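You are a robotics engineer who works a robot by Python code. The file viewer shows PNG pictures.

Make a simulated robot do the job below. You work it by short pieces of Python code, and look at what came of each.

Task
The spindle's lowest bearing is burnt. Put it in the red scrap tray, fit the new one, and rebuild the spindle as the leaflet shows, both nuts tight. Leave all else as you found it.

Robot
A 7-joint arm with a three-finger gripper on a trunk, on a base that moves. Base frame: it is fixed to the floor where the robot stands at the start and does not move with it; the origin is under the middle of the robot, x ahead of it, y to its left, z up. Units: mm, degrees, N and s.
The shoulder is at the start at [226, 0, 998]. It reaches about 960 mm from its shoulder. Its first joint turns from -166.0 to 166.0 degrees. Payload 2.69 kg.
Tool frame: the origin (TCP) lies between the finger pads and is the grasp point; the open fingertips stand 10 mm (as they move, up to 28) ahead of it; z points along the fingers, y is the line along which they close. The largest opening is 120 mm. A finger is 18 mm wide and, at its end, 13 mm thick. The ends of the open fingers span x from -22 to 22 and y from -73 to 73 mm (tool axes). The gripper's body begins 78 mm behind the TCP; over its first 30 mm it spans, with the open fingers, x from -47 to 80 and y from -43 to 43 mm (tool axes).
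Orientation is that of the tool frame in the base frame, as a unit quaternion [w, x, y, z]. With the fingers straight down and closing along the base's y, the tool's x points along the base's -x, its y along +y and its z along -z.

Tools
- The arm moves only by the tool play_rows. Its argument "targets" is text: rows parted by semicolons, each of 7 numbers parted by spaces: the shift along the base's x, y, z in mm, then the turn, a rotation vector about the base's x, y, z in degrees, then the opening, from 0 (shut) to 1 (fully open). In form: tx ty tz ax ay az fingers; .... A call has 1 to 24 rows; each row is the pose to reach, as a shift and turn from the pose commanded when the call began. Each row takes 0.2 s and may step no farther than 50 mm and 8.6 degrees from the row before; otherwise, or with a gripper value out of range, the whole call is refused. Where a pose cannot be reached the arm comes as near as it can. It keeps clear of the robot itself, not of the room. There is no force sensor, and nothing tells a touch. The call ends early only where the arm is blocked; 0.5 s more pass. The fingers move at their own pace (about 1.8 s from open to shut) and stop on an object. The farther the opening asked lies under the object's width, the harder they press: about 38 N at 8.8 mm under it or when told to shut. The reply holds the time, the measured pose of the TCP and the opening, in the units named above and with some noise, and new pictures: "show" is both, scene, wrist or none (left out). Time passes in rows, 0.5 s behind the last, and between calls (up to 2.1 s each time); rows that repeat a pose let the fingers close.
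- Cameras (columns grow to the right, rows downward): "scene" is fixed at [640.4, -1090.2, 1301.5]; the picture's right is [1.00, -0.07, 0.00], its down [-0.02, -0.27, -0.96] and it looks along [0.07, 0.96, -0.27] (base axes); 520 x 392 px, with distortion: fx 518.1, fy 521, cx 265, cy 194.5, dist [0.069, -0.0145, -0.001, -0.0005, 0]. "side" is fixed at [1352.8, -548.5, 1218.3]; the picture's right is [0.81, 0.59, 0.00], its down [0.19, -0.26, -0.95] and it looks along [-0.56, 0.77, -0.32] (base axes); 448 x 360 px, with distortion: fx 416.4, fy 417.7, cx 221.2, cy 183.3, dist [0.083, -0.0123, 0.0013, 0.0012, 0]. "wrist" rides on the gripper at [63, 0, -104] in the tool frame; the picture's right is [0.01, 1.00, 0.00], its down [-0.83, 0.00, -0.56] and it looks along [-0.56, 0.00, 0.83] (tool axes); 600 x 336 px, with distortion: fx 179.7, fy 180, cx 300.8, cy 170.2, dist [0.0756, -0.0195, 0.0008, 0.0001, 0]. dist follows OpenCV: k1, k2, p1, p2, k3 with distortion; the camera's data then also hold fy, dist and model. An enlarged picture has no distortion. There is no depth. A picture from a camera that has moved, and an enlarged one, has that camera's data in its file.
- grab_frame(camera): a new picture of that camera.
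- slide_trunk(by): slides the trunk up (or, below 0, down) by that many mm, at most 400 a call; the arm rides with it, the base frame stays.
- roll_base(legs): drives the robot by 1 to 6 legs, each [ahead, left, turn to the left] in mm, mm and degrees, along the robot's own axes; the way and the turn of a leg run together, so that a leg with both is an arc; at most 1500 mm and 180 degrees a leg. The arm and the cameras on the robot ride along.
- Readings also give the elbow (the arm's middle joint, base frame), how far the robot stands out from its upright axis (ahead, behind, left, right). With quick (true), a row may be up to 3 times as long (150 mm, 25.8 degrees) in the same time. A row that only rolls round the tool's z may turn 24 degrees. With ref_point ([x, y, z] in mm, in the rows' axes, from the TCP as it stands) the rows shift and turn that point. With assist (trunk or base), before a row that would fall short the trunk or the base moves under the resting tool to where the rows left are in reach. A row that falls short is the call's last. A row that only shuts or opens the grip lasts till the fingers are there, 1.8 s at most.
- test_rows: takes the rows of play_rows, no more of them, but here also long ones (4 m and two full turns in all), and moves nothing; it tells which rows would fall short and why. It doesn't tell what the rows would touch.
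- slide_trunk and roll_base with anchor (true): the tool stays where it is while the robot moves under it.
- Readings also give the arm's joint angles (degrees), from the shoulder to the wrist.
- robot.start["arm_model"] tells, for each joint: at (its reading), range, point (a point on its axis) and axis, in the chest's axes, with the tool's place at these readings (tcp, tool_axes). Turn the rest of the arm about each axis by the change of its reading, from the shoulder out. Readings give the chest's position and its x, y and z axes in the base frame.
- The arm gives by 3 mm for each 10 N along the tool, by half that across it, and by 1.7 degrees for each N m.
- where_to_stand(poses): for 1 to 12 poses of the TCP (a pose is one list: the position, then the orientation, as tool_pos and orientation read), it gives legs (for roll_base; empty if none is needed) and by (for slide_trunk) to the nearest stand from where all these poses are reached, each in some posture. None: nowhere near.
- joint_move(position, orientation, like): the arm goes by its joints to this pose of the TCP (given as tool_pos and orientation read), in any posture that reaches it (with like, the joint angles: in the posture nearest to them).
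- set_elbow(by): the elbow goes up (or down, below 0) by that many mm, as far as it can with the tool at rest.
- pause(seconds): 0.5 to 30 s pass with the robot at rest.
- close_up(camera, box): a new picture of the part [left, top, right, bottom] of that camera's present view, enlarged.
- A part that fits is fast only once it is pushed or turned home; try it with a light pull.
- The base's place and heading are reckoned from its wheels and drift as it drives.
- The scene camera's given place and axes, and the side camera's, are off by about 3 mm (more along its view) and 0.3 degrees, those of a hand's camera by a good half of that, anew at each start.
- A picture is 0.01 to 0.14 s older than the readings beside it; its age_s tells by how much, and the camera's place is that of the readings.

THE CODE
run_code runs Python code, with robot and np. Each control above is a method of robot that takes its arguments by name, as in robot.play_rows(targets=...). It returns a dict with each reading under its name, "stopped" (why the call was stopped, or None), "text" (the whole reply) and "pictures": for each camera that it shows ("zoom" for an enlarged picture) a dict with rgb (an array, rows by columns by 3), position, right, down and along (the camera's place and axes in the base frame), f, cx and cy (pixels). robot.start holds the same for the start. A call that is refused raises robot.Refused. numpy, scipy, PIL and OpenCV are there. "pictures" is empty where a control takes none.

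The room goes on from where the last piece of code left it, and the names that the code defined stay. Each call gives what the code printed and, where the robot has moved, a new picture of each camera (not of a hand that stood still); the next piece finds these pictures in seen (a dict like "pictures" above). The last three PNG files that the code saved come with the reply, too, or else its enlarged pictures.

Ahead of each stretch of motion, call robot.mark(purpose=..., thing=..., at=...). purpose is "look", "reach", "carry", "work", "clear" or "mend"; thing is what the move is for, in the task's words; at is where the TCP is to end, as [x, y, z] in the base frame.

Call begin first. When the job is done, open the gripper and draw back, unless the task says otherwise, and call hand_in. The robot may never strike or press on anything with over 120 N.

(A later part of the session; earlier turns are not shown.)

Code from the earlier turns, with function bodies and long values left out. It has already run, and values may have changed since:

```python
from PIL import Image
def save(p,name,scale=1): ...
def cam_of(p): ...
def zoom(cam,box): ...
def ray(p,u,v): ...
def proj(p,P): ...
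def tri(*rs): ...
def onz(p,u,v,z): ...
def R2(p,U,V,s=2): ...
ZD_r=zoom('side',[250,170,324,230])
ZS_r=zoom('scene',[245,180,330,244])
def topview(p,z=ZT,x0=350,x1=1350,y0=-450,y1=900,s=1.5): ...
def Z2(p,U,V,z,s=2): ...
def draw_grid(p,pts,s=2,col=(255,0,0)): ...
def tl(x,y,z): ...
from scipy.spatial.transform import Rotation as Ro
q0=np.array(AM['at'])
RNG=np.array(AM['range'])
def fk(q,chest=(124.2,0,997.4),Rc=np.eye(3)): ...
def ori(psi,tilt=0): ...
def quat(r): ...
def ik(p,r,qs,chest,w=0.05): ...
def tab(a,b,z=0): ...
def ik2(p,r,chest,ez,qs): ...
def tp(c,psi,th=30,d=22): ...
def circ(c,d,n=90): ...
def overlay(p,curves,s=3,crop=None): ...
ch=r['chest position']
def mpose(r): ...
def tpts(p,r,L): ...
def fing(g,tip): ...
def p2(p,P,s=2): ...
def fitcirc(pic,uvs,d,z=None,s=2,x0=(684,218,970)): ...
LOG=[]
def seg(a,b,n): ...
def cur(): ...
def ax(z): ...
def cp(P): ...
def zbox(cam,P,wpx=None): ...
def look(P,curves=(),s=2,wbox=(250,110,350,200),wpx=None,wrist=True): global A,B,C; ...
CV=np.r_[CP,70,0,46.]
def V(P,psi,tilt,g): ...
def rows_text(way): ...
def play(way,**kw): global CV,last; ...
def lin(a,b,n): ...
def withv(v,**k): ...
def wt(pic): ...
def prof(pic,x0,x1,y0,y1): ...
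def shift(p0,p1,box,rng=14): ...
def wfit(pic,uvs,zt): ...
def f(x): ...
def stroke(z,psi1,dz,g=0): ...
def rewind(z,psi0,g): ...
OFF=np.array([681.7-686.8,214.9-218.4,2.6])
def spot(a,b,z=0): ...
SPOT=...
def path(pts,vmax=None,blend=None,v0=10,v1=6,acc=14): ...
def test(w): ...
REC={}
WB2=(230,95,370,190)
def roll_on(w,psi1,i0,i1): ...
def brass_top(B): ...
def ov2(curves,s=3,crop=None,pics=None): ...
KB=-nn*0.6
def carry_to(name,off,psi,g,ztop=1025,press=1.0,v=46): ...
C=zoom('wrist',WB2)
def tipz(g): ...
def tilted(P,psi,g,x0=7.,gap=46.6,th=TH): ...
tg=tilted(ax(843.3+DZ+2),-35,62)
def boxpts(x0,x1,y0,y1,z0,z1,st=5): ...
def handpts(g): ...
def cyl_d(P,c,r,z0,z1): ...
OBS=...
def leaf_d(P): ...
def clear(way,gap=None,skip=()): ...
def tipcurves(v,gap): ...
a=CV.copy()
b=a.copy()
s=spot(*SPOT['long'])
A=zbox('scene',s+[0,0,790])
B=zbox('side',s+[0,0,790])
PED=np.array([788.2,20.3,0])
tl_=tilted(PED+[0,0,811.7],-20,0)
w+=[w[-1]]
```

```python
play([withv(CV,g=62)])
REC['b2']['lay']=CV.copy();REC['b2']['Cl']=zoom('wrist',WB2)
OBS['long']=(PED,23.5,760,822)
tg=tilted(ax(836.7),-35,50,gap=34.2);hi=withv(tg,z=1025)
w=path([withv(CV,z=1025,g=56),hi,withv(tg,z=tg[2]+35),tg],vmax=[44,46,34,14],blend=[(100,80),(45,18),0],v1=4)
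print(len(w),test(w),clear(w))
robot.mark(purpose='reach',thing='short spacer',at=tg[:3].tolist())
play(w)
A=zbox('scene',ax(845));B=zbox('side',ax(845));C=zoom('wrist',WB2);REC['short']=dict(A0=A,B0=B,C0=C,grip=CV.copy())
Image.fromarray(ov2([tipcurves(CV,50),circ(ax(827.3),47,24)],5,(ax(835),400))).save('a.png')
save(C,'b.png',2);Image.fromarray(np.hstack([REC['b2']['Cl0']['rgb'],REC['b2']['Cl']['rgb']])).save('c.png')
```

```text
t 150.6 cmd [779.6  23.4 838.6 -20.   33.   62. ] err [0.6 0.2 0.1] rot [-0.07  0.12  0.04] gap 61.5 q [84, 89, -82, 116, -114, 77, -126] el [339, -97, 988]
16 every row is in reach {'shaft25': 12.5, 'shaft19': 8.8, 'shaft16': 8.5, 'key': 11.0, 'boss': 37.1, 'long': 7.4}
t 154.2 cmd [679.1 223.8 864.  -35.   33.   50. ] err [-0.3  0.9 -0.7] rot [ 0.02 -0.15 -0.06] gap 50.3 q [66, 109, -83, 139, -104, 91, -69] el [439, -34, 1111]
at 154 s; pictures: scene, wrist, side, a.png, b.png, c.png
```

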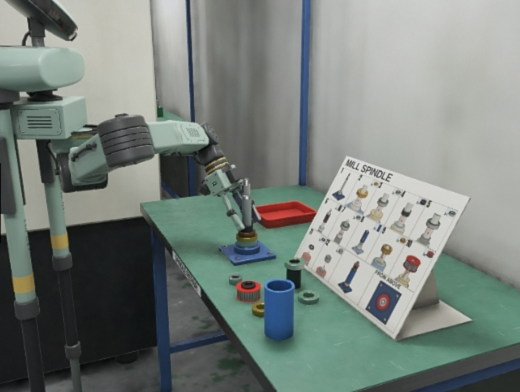

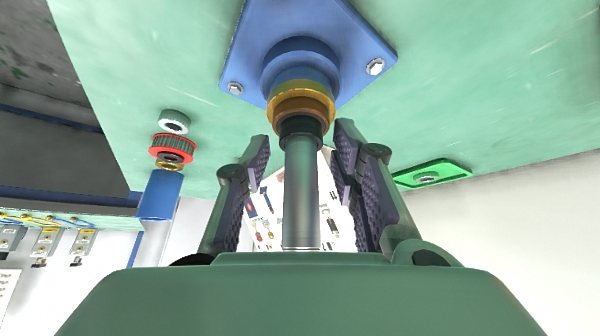

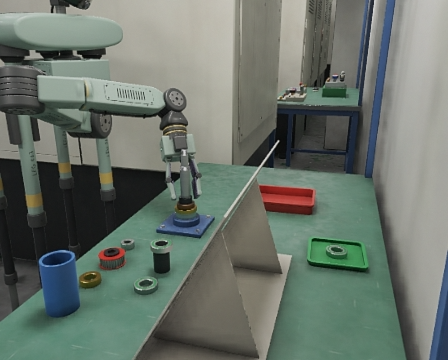

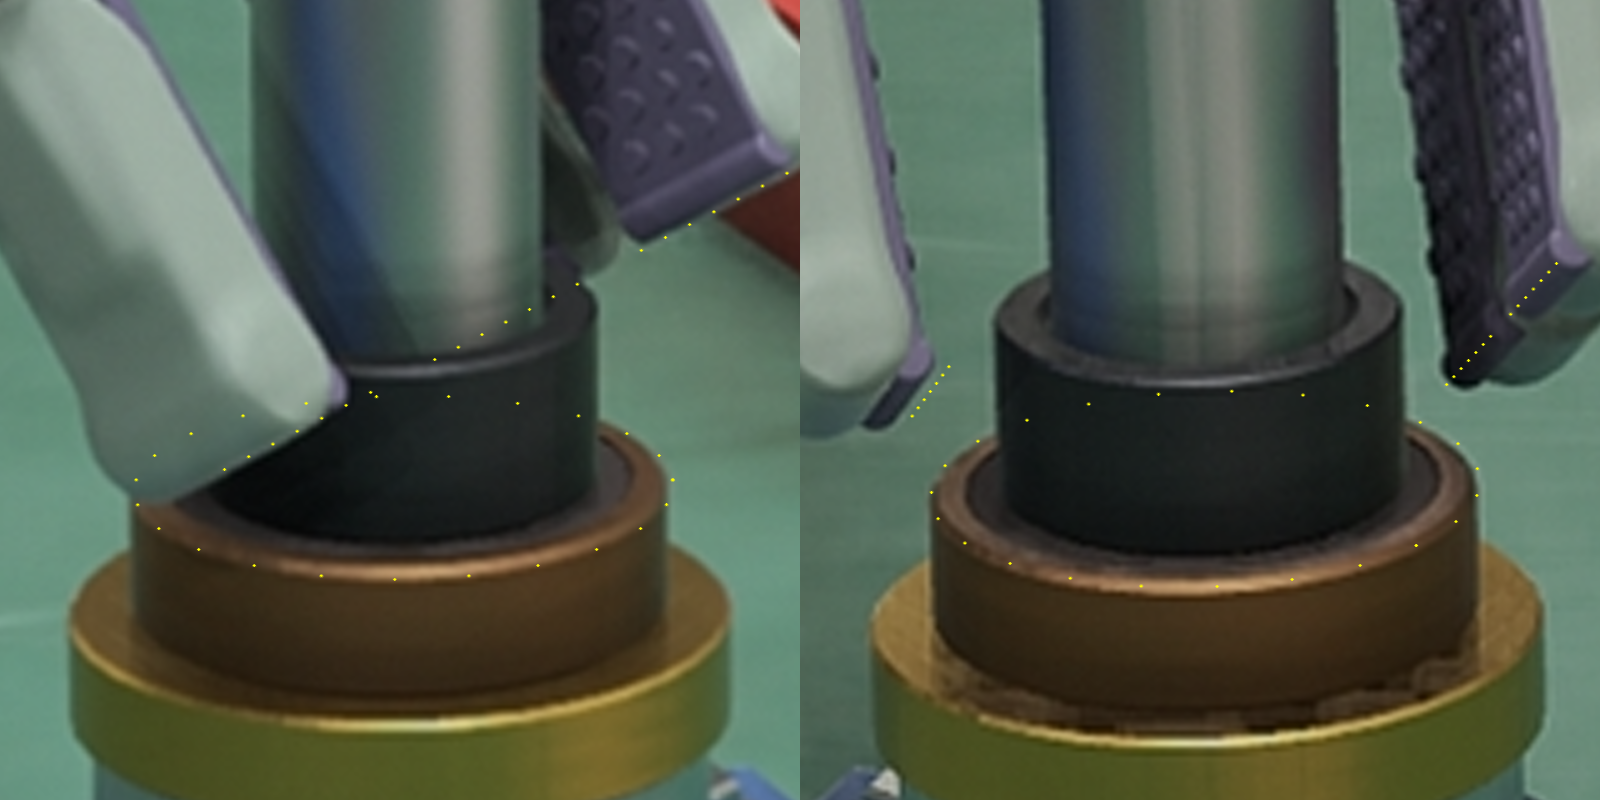

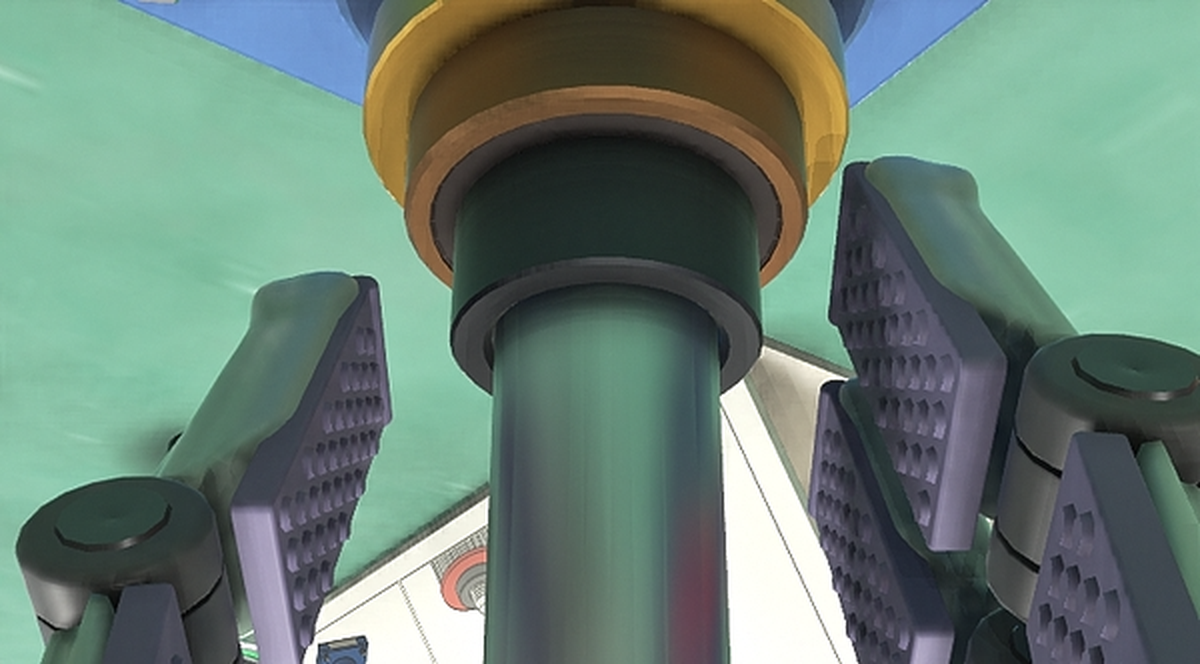

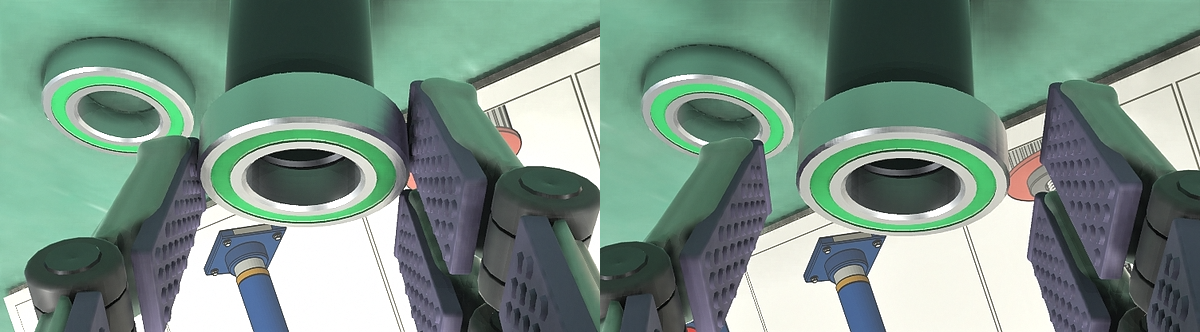

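```python
robot.mark(purpose='carry',thing='short spacer',at=(tg[:3]+[0,0,150]).tolist())
play([withv(CV,g=0)])
REC['short'].update(Cg=zoom('wrist',WB2))
a=CV.copy();b=a.copy();b[:3]+=KB
w=path([withv(a,z=a[2]+70),withv(b,z=a[2]+90),withv(b,z=a[2]+150)],vmax=[15,12,18],v0=4,v1=10);print(test(w))
play(w)
look(ax(970),wbox=WB2);REC['short'].update(A=A,B=B,C=C,cv=CV.copy())
Image.fromarray(np.hstack([REC['short']['Cg']['rgb'],C['rgb']])).save('c.png')
```

```text
t 155.2 cmd [679.1 223.8 864.  -35.   33.    0. ] err [-0.3  0.9 -0.6] rot [ 0.02 -0.15 -0.06] gap 34.9 q [66, 109, -83, 139, -103, 91, -69] el [439, -34, 1111]
every row is in reach
t 157.8 cmd [ 678.6  223.6 1014.   -35.    33.     0. ] err [ 0.2 -0.3  1.2] rot [ 0.02 -0.15 -0.06] gap 34.9 q [69, 117, -61, 128, -84, 99, -82] el [409, -20, 1167]
at 158 s; pictures: scene, wrist, side, a.png, b.png, c.png
```

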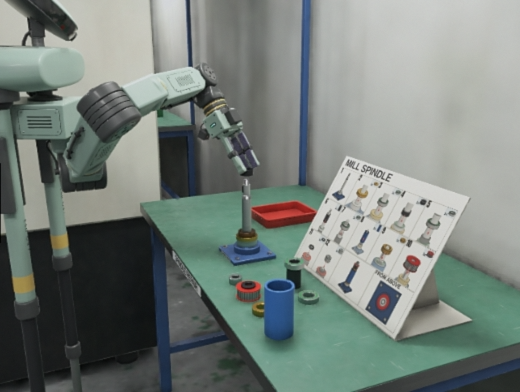

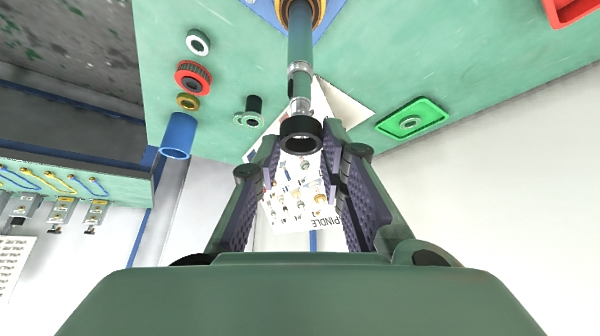

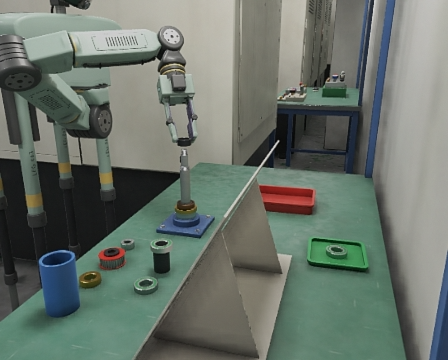

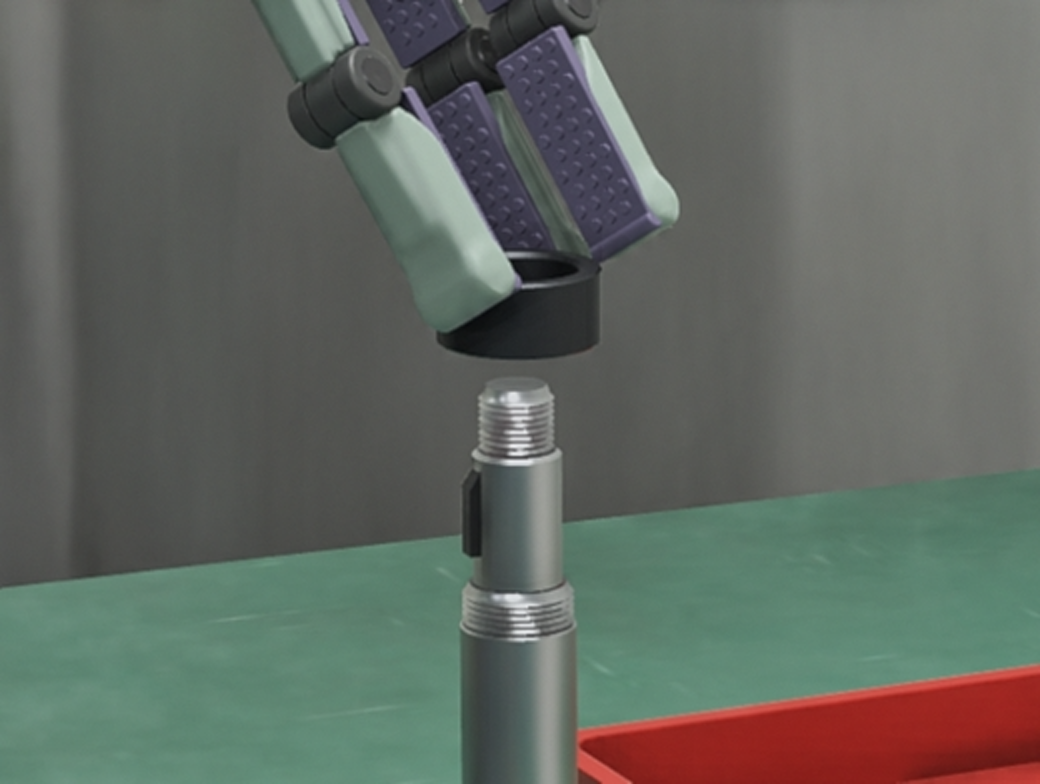

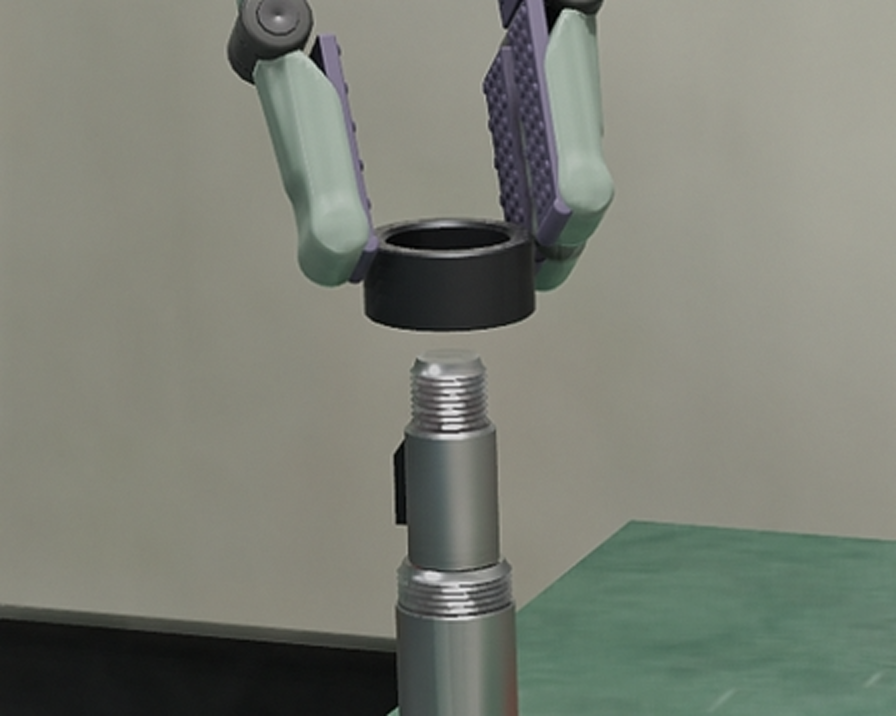

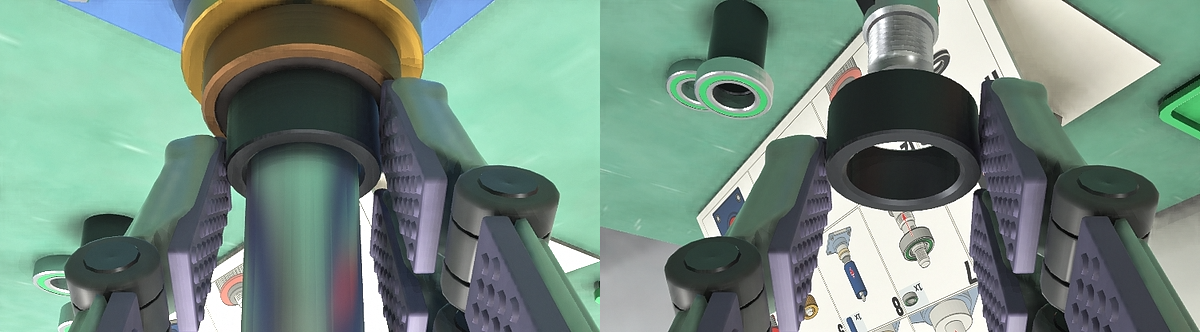

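```python
SPOT['short']=(208,-140)
s=spot(*SPOT['short']);tl_=tilted(s+[0,0,769.4],-5,0,gap=34.2)
w=path([withv(CV,z=1030),withv(tl_,z=1030),tl_],vmax=[20,44,44],blend=[(12,35),(50,90)],v1=2.5,acc=11);w+=[w[-1]]
print(len(w),test(w),clear(w,35),clear([*w,withv(tl_,g=50)]))
```

```text
13 every row is in reach {'shaft19': 27.7, 'shaft16': 15.5, 'key': 35.3, 'long': 23.2, 'leaflet': 43.0, 'table': 0.5} {'shaft19': 27.0, 'shaft16': 13.9, 'key': 33.8, 'boss': 44.6, 'long': 16.7, 'leaflet': 40.8, 'table': 0.5}
at 158 s; pictures: scene, wrist, side
```

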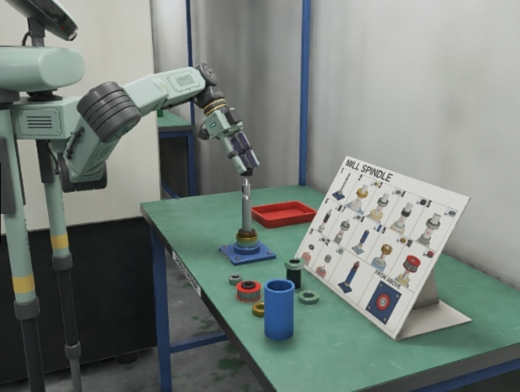

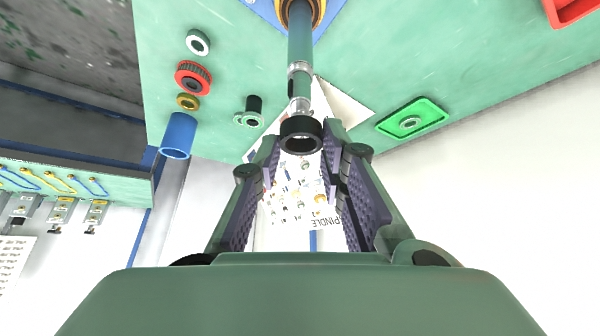

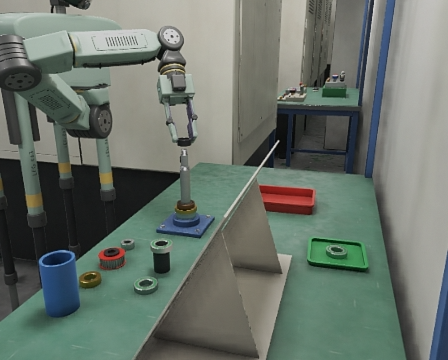

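```python
robot.mark(purpose='carry',thing='short spacer',at=tl_[:3].tolist())
play(w)
REC['short']['Cl0']=zoom('wrist',WB2)
play([withv(CV,g=50)])
REC['short']['lay']=CV.copy()
look(s+[0,0,780],wbox=WB2);REC['short']['Cl']=C
Image.fromarray(np.hstack([REC['short']['Cl0']['rgb'],C['rgb']])).save('c.png')
```

```text
t 160.6 cmd [752.1  97.5 796.7  -5.   33.    0. ] err [ 0.5 -1.1 -0.1] rot [ 0.16 -0.03  0.03] gap 34.9 q [86, 82, -85, 126, -117, 75, -134] el [327, -93, 942]
t 161.4 cmd [752.1  97.5 796.7  -5.   33.   50. ] err [ 0.6 -1.1 -0.2] rot [ 0.16 -0.03  0.03] gap 50.5 q [86, 82, -85, 126, -117, 75, -134] el [327, -93, 942]
at 161 s; pictures: scene, wrist, side, a.png, b.png, c.png
```

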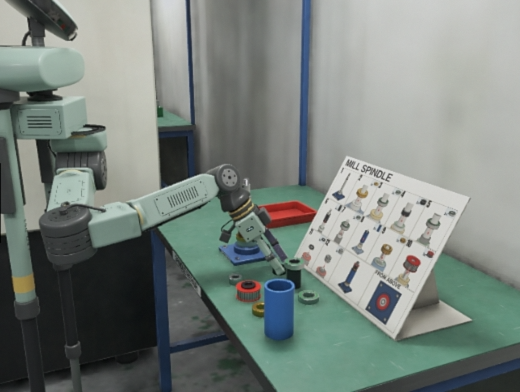

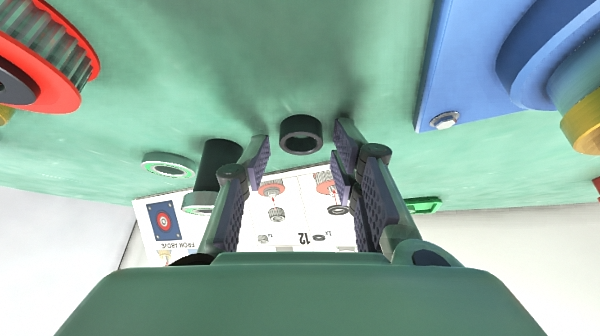

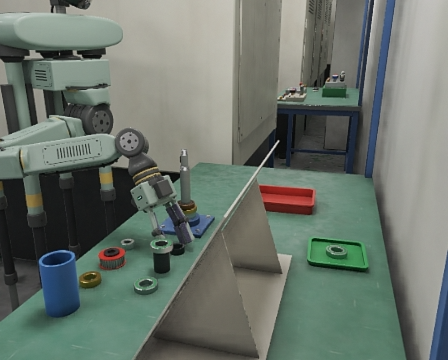

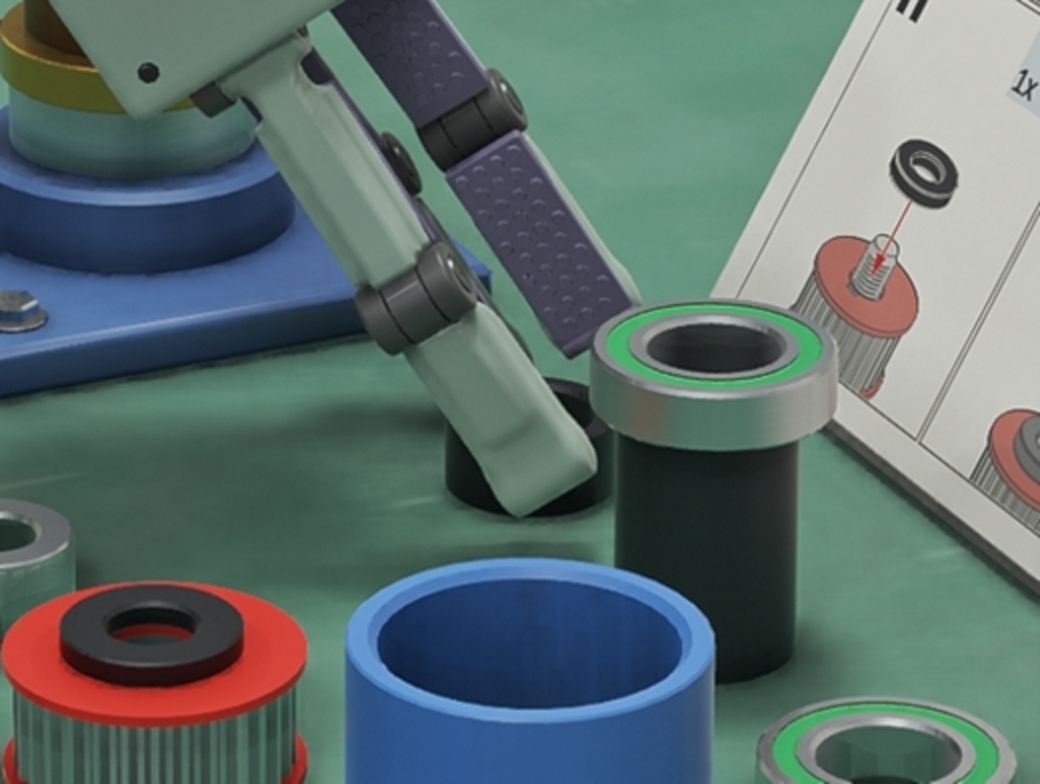

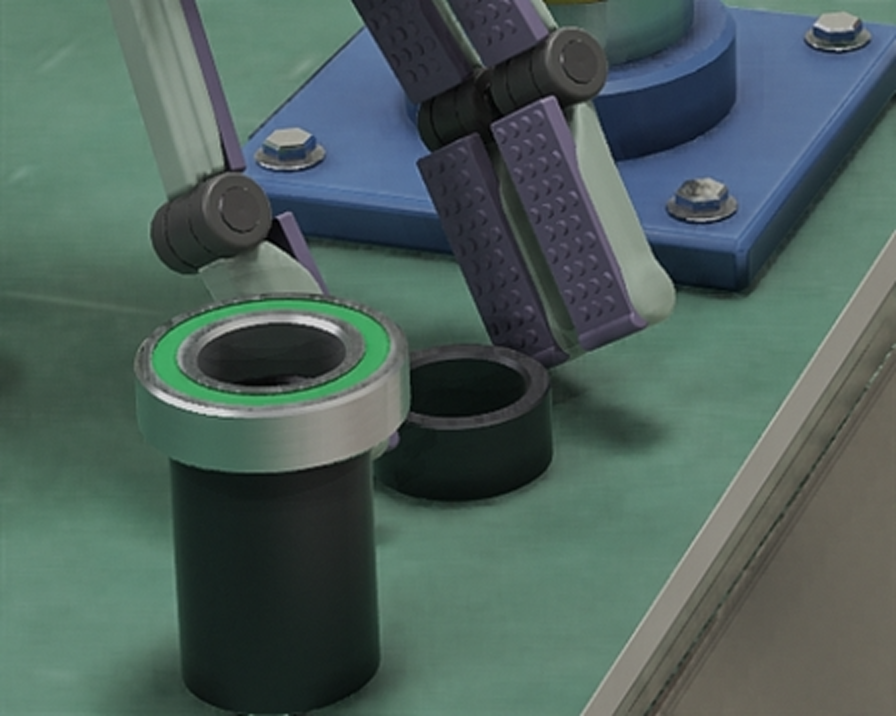

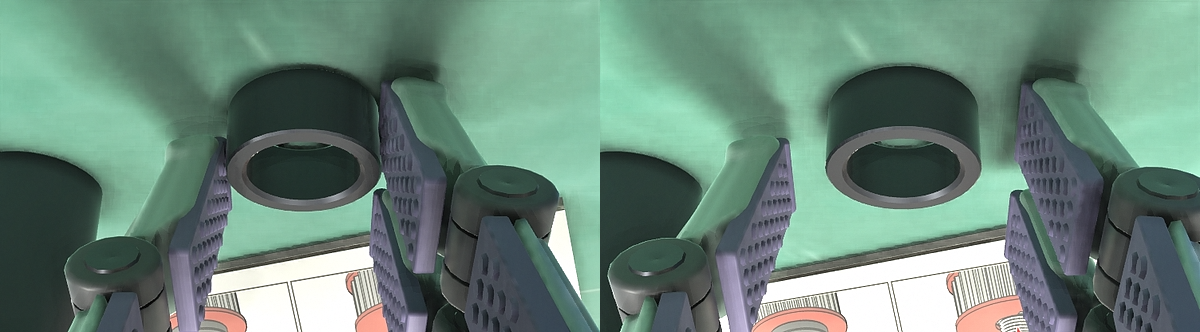

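```python
OBS['short']=(spot(*SPOT['short']),17.5,760,777)
tg=tilted(ax(824.3),-35,58,x0=7.5);hi=withv(tg,z=1025)
w=path([withv(CV,z=1025,g=56),hi,withv(tg,z=tg[2]+35),tg],vmax=[44,46,34,14],blend=[(90,50),(35,18),0],v1=4)
print(len(w),test(w),clear(w))
robot.mark(purpose='reach',thing='burnt bearing',at=tg[:3].tolist())
play(w)
A=zbox('scene',ax(835));B=zbox('side',ax(835));C=zoom('wrist',WB2);REC['b1']=dict(A0=A,B0=B,C0=C,grip=CV.copy())
Image.fromarray(ov2([tipcurves(CV,58),circ(ax(815.5),57,24)],5,(ax(823),400))).save('a.png')
save(C,'b.png',2)
```

```text
17 every row is in reach {'shaft25': 16.5, 'shaft19': 6.4, 'shaft16': 7.9, 'key': 7.5, 'boss': 25.2, 'long': 16.3, 'short': 7.6, 'leaflet': 42.8, 'table': 5.1}
t 165.2 cmd [679.7 223.4 851.5 -35.   33.   58. ] err [ 0.3 -0.5 -0.8] rot [-0.1   0.15  0.23] gap 57.4 q [65, 109, -85, 139, -105, 91, -69] el [440, -34, 1108]
at 165 s; pictures: scene, wrist, side, a.png, b.png
```

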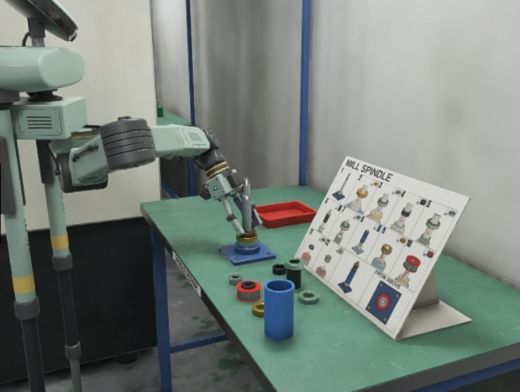

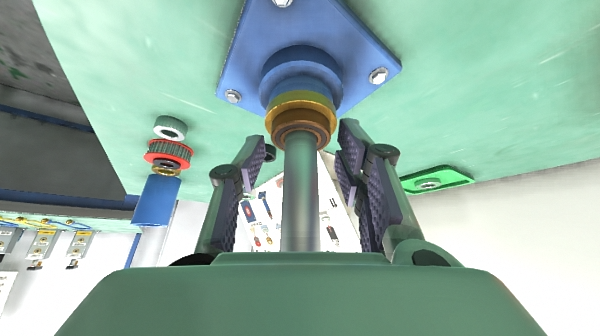

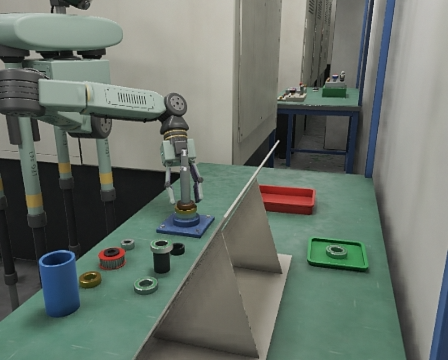

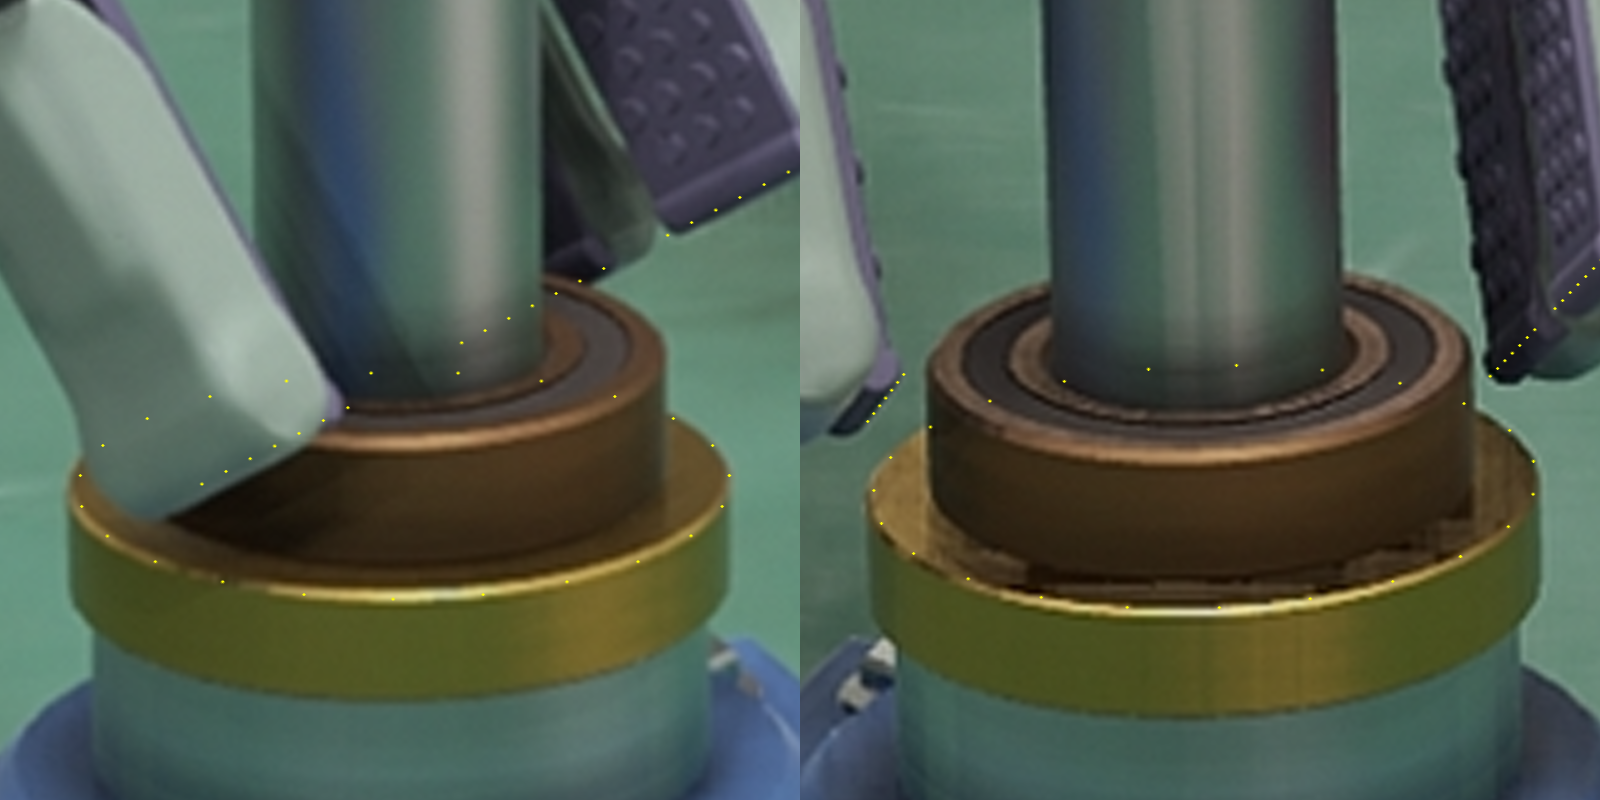

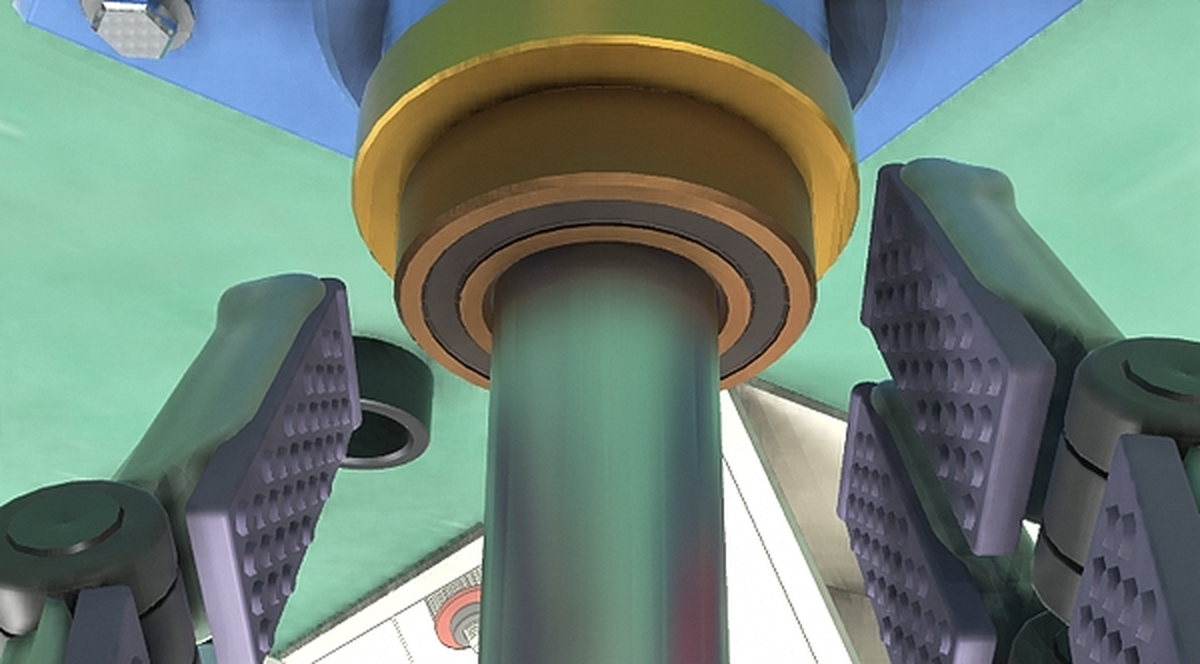

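```python
robot.mark(purpose='carry',thing='burnt bearing',at=(tg[:3]+[0,0,162]).tolist())
play([withv(CV,g=0)])
REC['b1'].update(Cg=zoom('wrist',WB2))
if 45<last['finger_gap']<47.8:
    a=CV.copy()
    play(path([withv(a,z=a[2]+30)],vmax=[10],v0=4,v1=10))
A=zbox('scene',ax(845));B=zbox('side',ax(845));C=zoom('wrist',WB2)
Image.fromarray(ov2([],4,(ax(845),400))).save('a.png')
Image.fromarray(np.hstack([REC['b1']['Cg']['rgb'],C['rgb']])).save('c.png')
```

```text
t 166.1 cmd [679.7 223.4 851.5 -35.   33.    0. ] err [ 0.  -0.2 -0.3] rot [ 0.04 -0.12  0.32] gap 46.4 q [66, 108, -85, 140, -105, 91, -69] el [442, -36, 1106]
t 167.3 cmd [679.7 223.4 881.5 -35.   33.    0. ] err [ 0.4 -0.1 -0.4] rot [0.17 0.07 0.09] gap 46.0 q [67, 110, -80, 138, -100, 92, -72] el [432, -35, 1115]
at 167 s; pictures: scene, wrist, side, a.png, c.png
```

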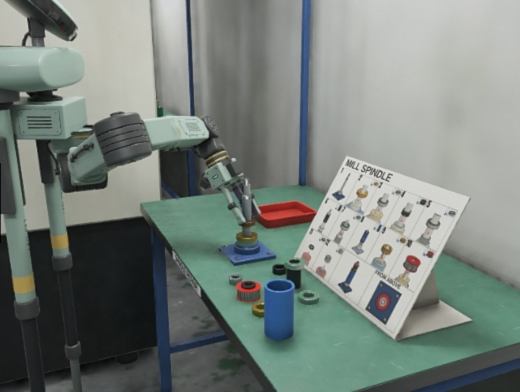

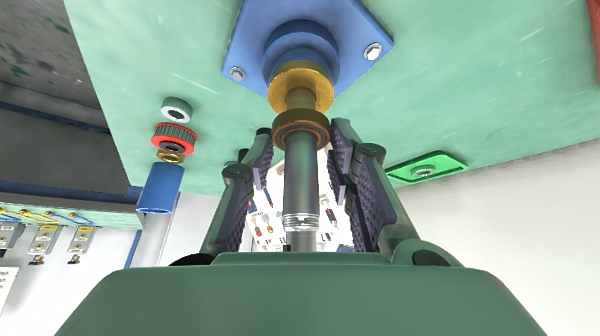

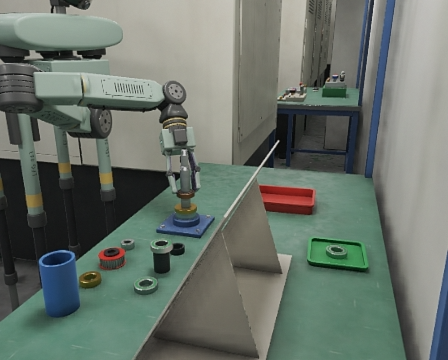

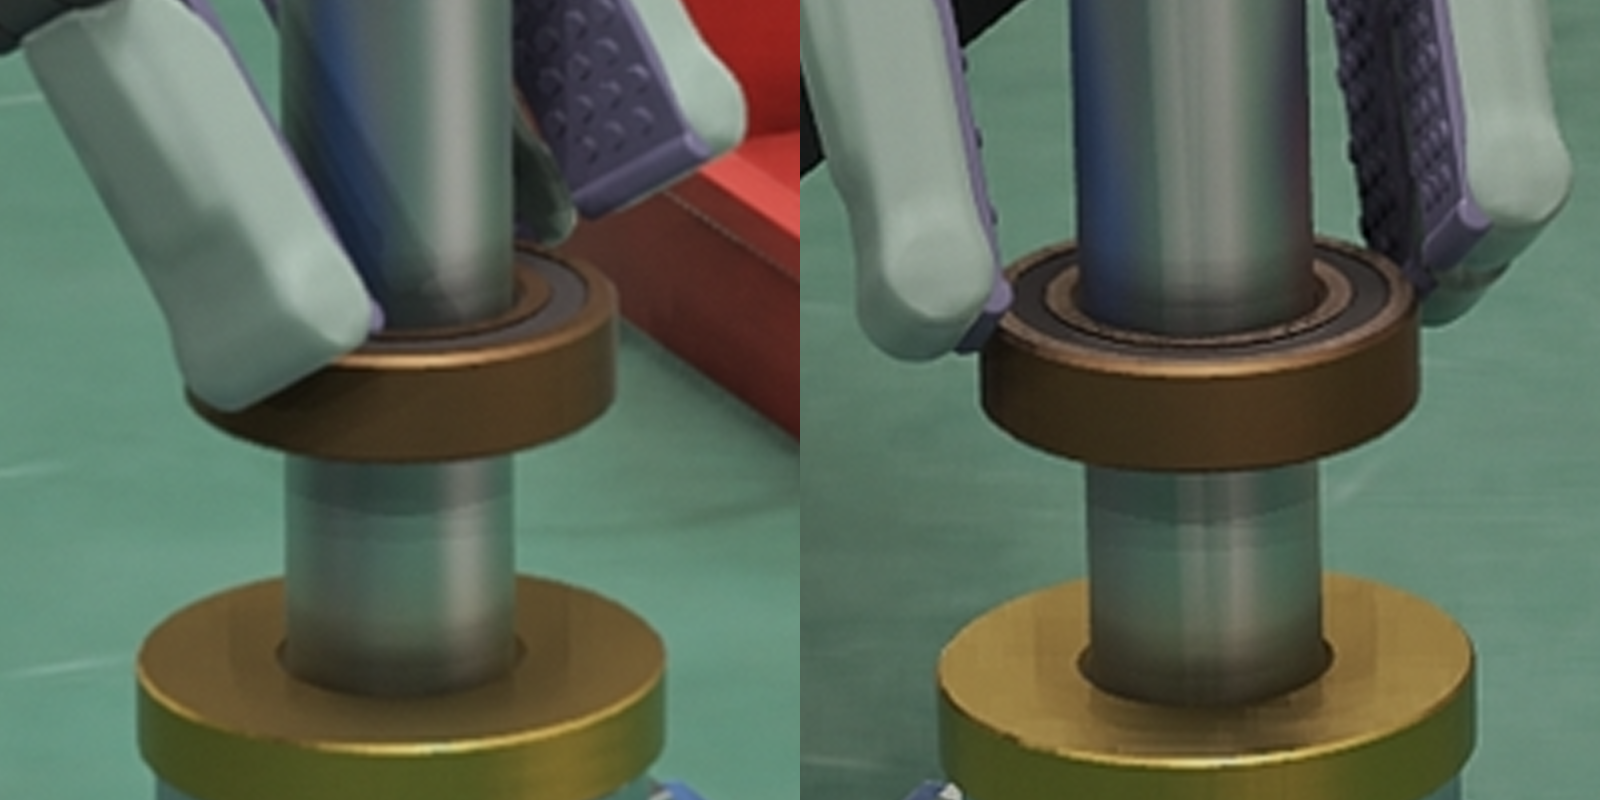

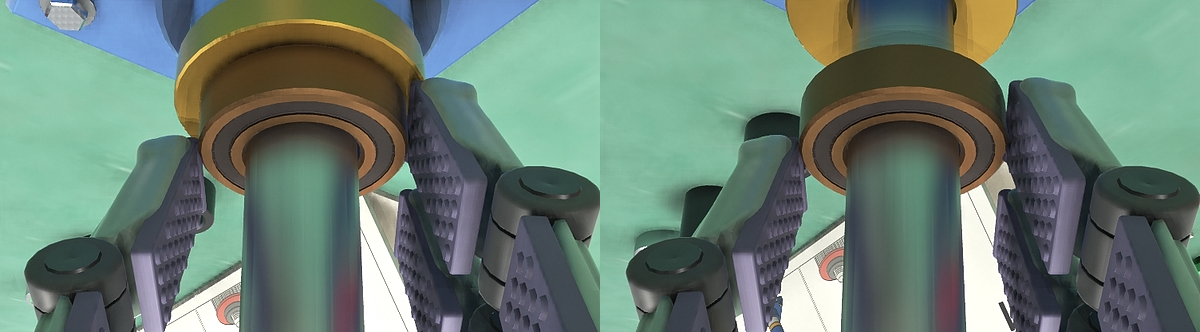

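```python
REC['b1']['C30']=C
a=REC['b1']['grip'].copy();a[5]=0;b=a.copy();b[:3]+=KB
w=path([withv(a,z=a[2]+85),withv(b,z=a[2]+102),withv(b,z=a[2]+164)],vmax=[14,10,14],v0=5,v1=8);print(test(w))
play(w)
look(ax(970),wbox=WB2);REC['b1'].update(A=A,B=B,C=C,cv=CV.copy())
Image.fromarray(np.hstack([REC['b1']['C30']['rgb'],C['rgb']])).save('c.png')
```

```text
every row is in reach
t 169.9 cmd [ 679.1  223.2 1015.5  -35.    33.     0. ] err [-0.2  1.7 -1. ] rot [ 0.11 -0.03  0.2 ] gap 46.0 q [69, 117, -61, 128, -84, 100, -82] el [411, -23, 1170]
at 170 s; pictures: scene, wrist, side, a.png, b.png, c.png
```

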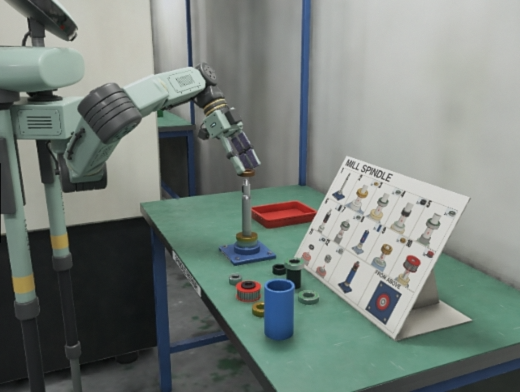

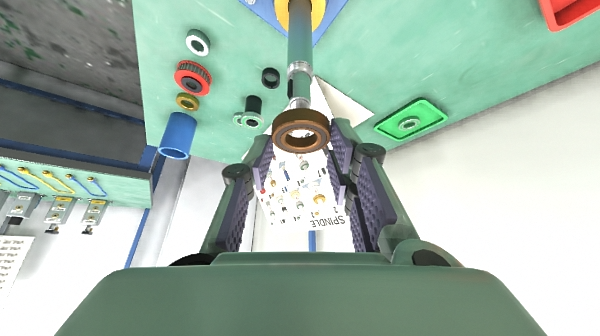

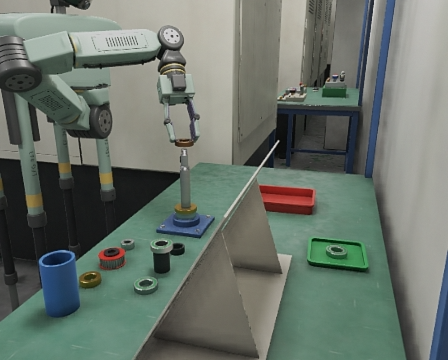

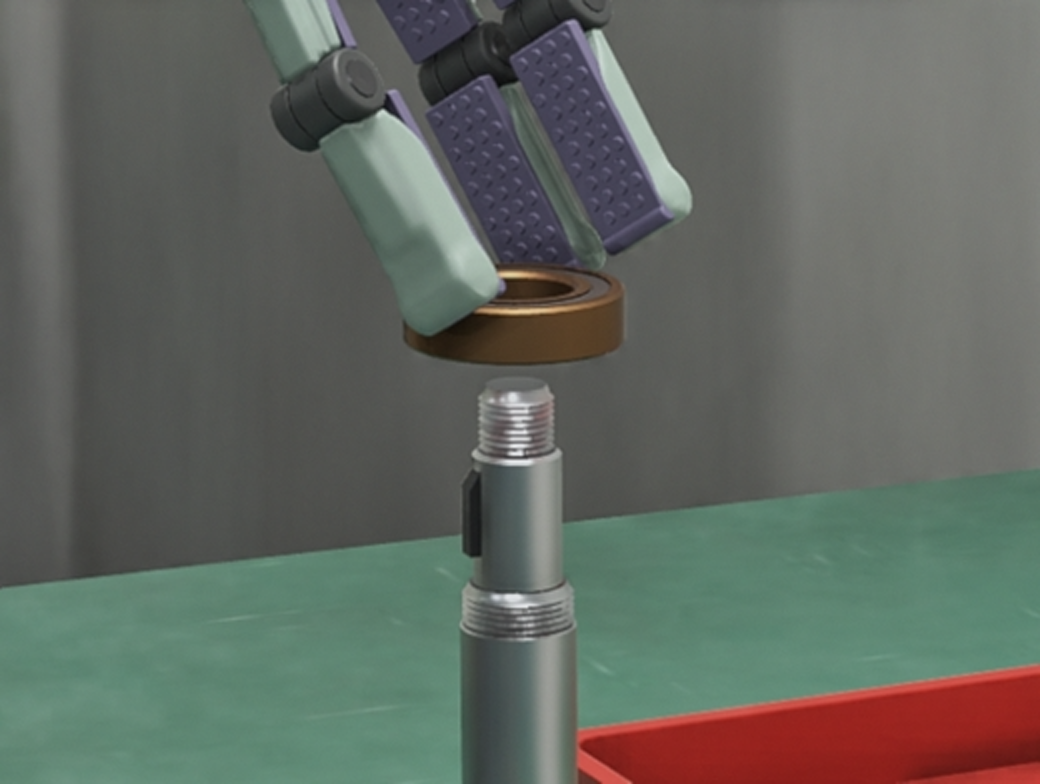

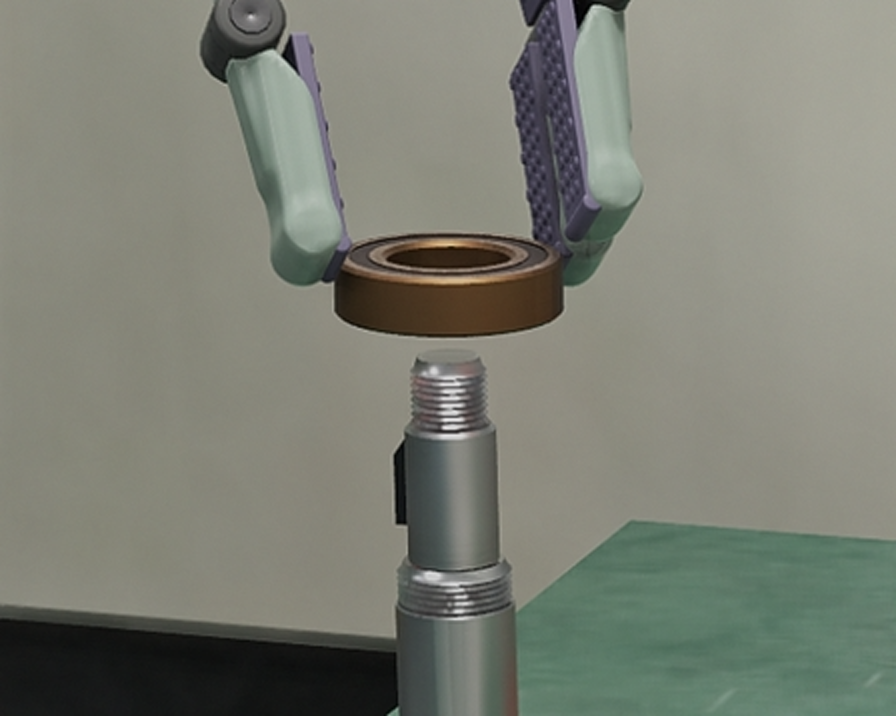

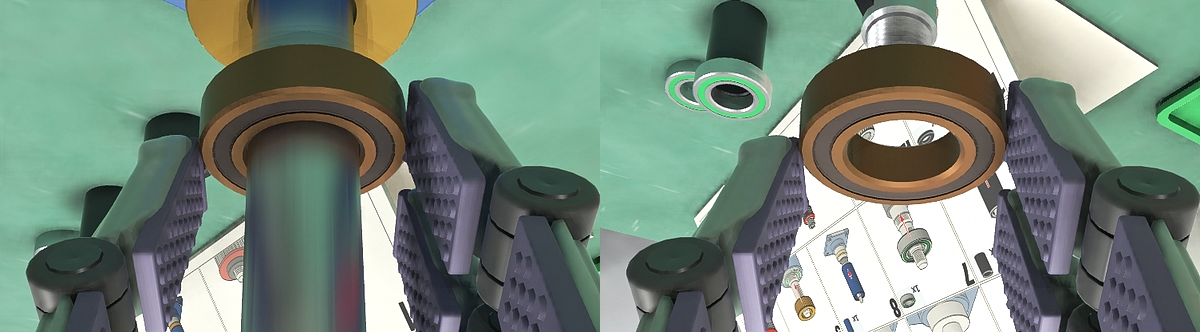

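```python
print('floor corner',tri(R2(ZS_r,620,352),R2(ZD_r,738,326)))
nl=Z2(ZS_r,278,492,792);fr=np.array([864.8,610,791.4]);nr=np.array([917.6,483.9,792.4]);print(nl,(nl+fr)/2-OFF)
RED=(nl+fr)/2-OFF
def jac(q):
    P0,R_=fk(q,ch);J=np.zeros((6,7))
    for i in range(7):
        d=q.copy();d[i]+=.01;P,R=fk(d,ch);J[:3,i]=(P[-1]-P0[-1])/.01;J[3:,i]=Ro.from_matrix(R@R_.T).as_rotvec(degrees=True)/.01
    return J
def simrows(q,v0,way,W=np.ones(7),k=0,qr=None):
    out=[];Wv=[v0]+list(way)
    for a,b in zip(Wv[:-1],Wv[1:]):
        for t in(.5,1):
            v=a+(b-a)*t
            for it in range(2):
                P,R=fk(q,ch);e=np.r_[v[:3]-P[-1],Ro.from_matrix(ori(v[3],v[4]).as_matrix()@R.T).as_rotvec(degrees=True)]
                J=jac(q)/W;Jp=np.linalg.pinv(J);dq=Jp@e
                if k and it==0: dq+=k*(np.eye(7)-Jp@J)@((qr-q)*W)
                q=q+dq/W
        out.append(q.copy())
    return np.array(out)
Q=[np.array(l[-1]['joint angles']) for l in LOG]
N=[]
for q in Q:
    n=np.linalg.svd(jac(q))[2][-1];n*=np.sign(n[1]);N.append(n)
N=np.array(N);Qa=np.array(Q)
sel=[i for i,l in enumerate(LOG) if len(l)==2 and -50<l[0][3]<0]
for i in sel[::2]: print(LOG[i][0][:5].round(0),Qa[i].round(0),N[i].round(2),'to start',round(float(N[i]@(Qa[i]-q0)),1),'to mid',round(float(N[i]@(Qa[i]-RNG.mean(1))),1))
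```

```text
floor corner (array([862.11, 597.07, 767.94]), [0.6345963998543591, 0.6345963998544478])
[752.03 409.01 792.  ] [813.52 513.01 789.1 ]
[654.  47. 794. -25.   0.] [  87.   95.  -88.  116.  -85.   90. -126.] [ 0.02  0.6  -0.38  0.    0.38 -0.6  -0.05] to start 2.0 to mid -4.8
[687. 218. 962. -40.   0.] [ 67. 112. -74. 111. -63.  96. -91.] [ 0.18  0.58 -0.35  0.    0.39 -0.54 -0.27] to start 29.5 to mid 35.3
[ 687.  218. 1007.  -40.    0.] [ 66. 115. -70. 106. -60. 100. -92.] [ 0.22  0.56 -0.35  0.    0.39 -0.51 -0.31] to start 33.4 to mid 41.3
[680. -24. 788. -40.   0.] [  86.   95.  -90.  103.  -85.   89. -123.] [-0.    0.55 -0.44  0.    0.44 -0.55 -0.04] to start 0.7 to mid -5.2
[708. -99. 789. -30.   0.] [  83.   92.  -88.   87.  -88.   92. -145.] [ 0.02  0.49 -0.51 -0.    0.51 -0.49 -0.01] to start -5.2 to mid -11.3
[686. 218. 910. -40.   0.] [ 67. 107. -78. 115. -69.  93. -89.] [ 0.14  0.59 -0.35  0.    0.37 -0.57 -0.22] to start 21.1 to mid 23.0
[ 732. -180.  854.  -40.    0.] [  76.   97.  -85.   64.  -86.   97. -151.] [ 0.03  0.38 -0.6  -0.    0.6  -0.38 -0.03] to start -2.2 to mid -5.0
[687. 218. 934. -40.   0.] [ 67. 110. -76. 113. -66.  94. -90.] [ 0.15  0.59 -0.35  0.    0.38 -0.55 -0.25] to start 25.9 to mid 30.0
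[ 686.  218. 1006.  -40.    0.] [ 66. 115. -70. 106. -60. 100. -92.] [ 0.22  0.56 -0.35  0.    0.39 -0.52 -0.3 ] to start 32.6 to mid 40.4
[812. -50. 786. -40.   0.] [  65.   93.  -90.   71.  -87.   91. -134.] [-0.    0.41 -0.57 -0.    0.57 -0.41 -0.02] to start -3.0 to mid -6.7
[687. 218. 908. -40.   0.] [ 67. 108. -79. 115. -69.  92. -90.] [ 0.13  0.59 -0.35  0.    0.38 -0.56 -0.22] to start 22.3 to mid 24.5
[786.  21. 810. -40.   0.] [  68.   95.  -89.   86.  -85.   92. -122.] [ 0.01  0.48 -0.52 -0.    0.52 -0.48 -0.04] to start 0.1 to mid -4.1
[679. 224. 873. -35.  33.] [  66.  108.  -82.  139. -104.   93.  -70.] [ 0.1   0.66 -0.22 -0.    0.26 -0.65  0.16] to start -0.7 to mid -21.5
[ 679.  223. 1007.  -35.   33.] [ 68. 115. -62. 130. -86. 100. -80.] [ 0.34  0.58 -0.17 -0.    0.3  -0.65 -0.04] to start 20.7 to mid -4.4
[780.  23. 839. -20.  33.] [  84.   89.  -82.  116. -114.   77. -126.] [ 0.08  0.61 -0.38 -0.    0.32 -0.56  0.25] to start -22.2 to mid -37.2
[679. 224. 864. -35.  33.] [  66.  109.  -83.  139. -103.   91.  -69.] [ 0.09  0.66 -0.22 -0.    0.25 -0.65  0.15] to start 1.4 to mid -18.9
[752.  97. 797.  -5.  33.] [  86.   82.  -85.  126. -117.   75. -134.] [ 0.05  0.64 -0.33 -0.    0.25 -0.57  0.3 ] to start -31.0 to mid -45.3
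[680. 223. 851. -35.  33.] [  65.  109.  -85.  139. -105.   91.  -69.] [ 0.06  0.66 -0.23 -0.    0.25 -0.64  0.17] to start -0.7 to mid -20.4
[680. 223. 881. -35.  33.] [  67.  110.  -80.  138. -100.   92.  -72.] [ 0.13  0.65 -0.21 -0.    0.26 -0.65  0.12] to start 4.1 to mid -17.0
at 170 s; pictures: none, as the robot has not moved
```

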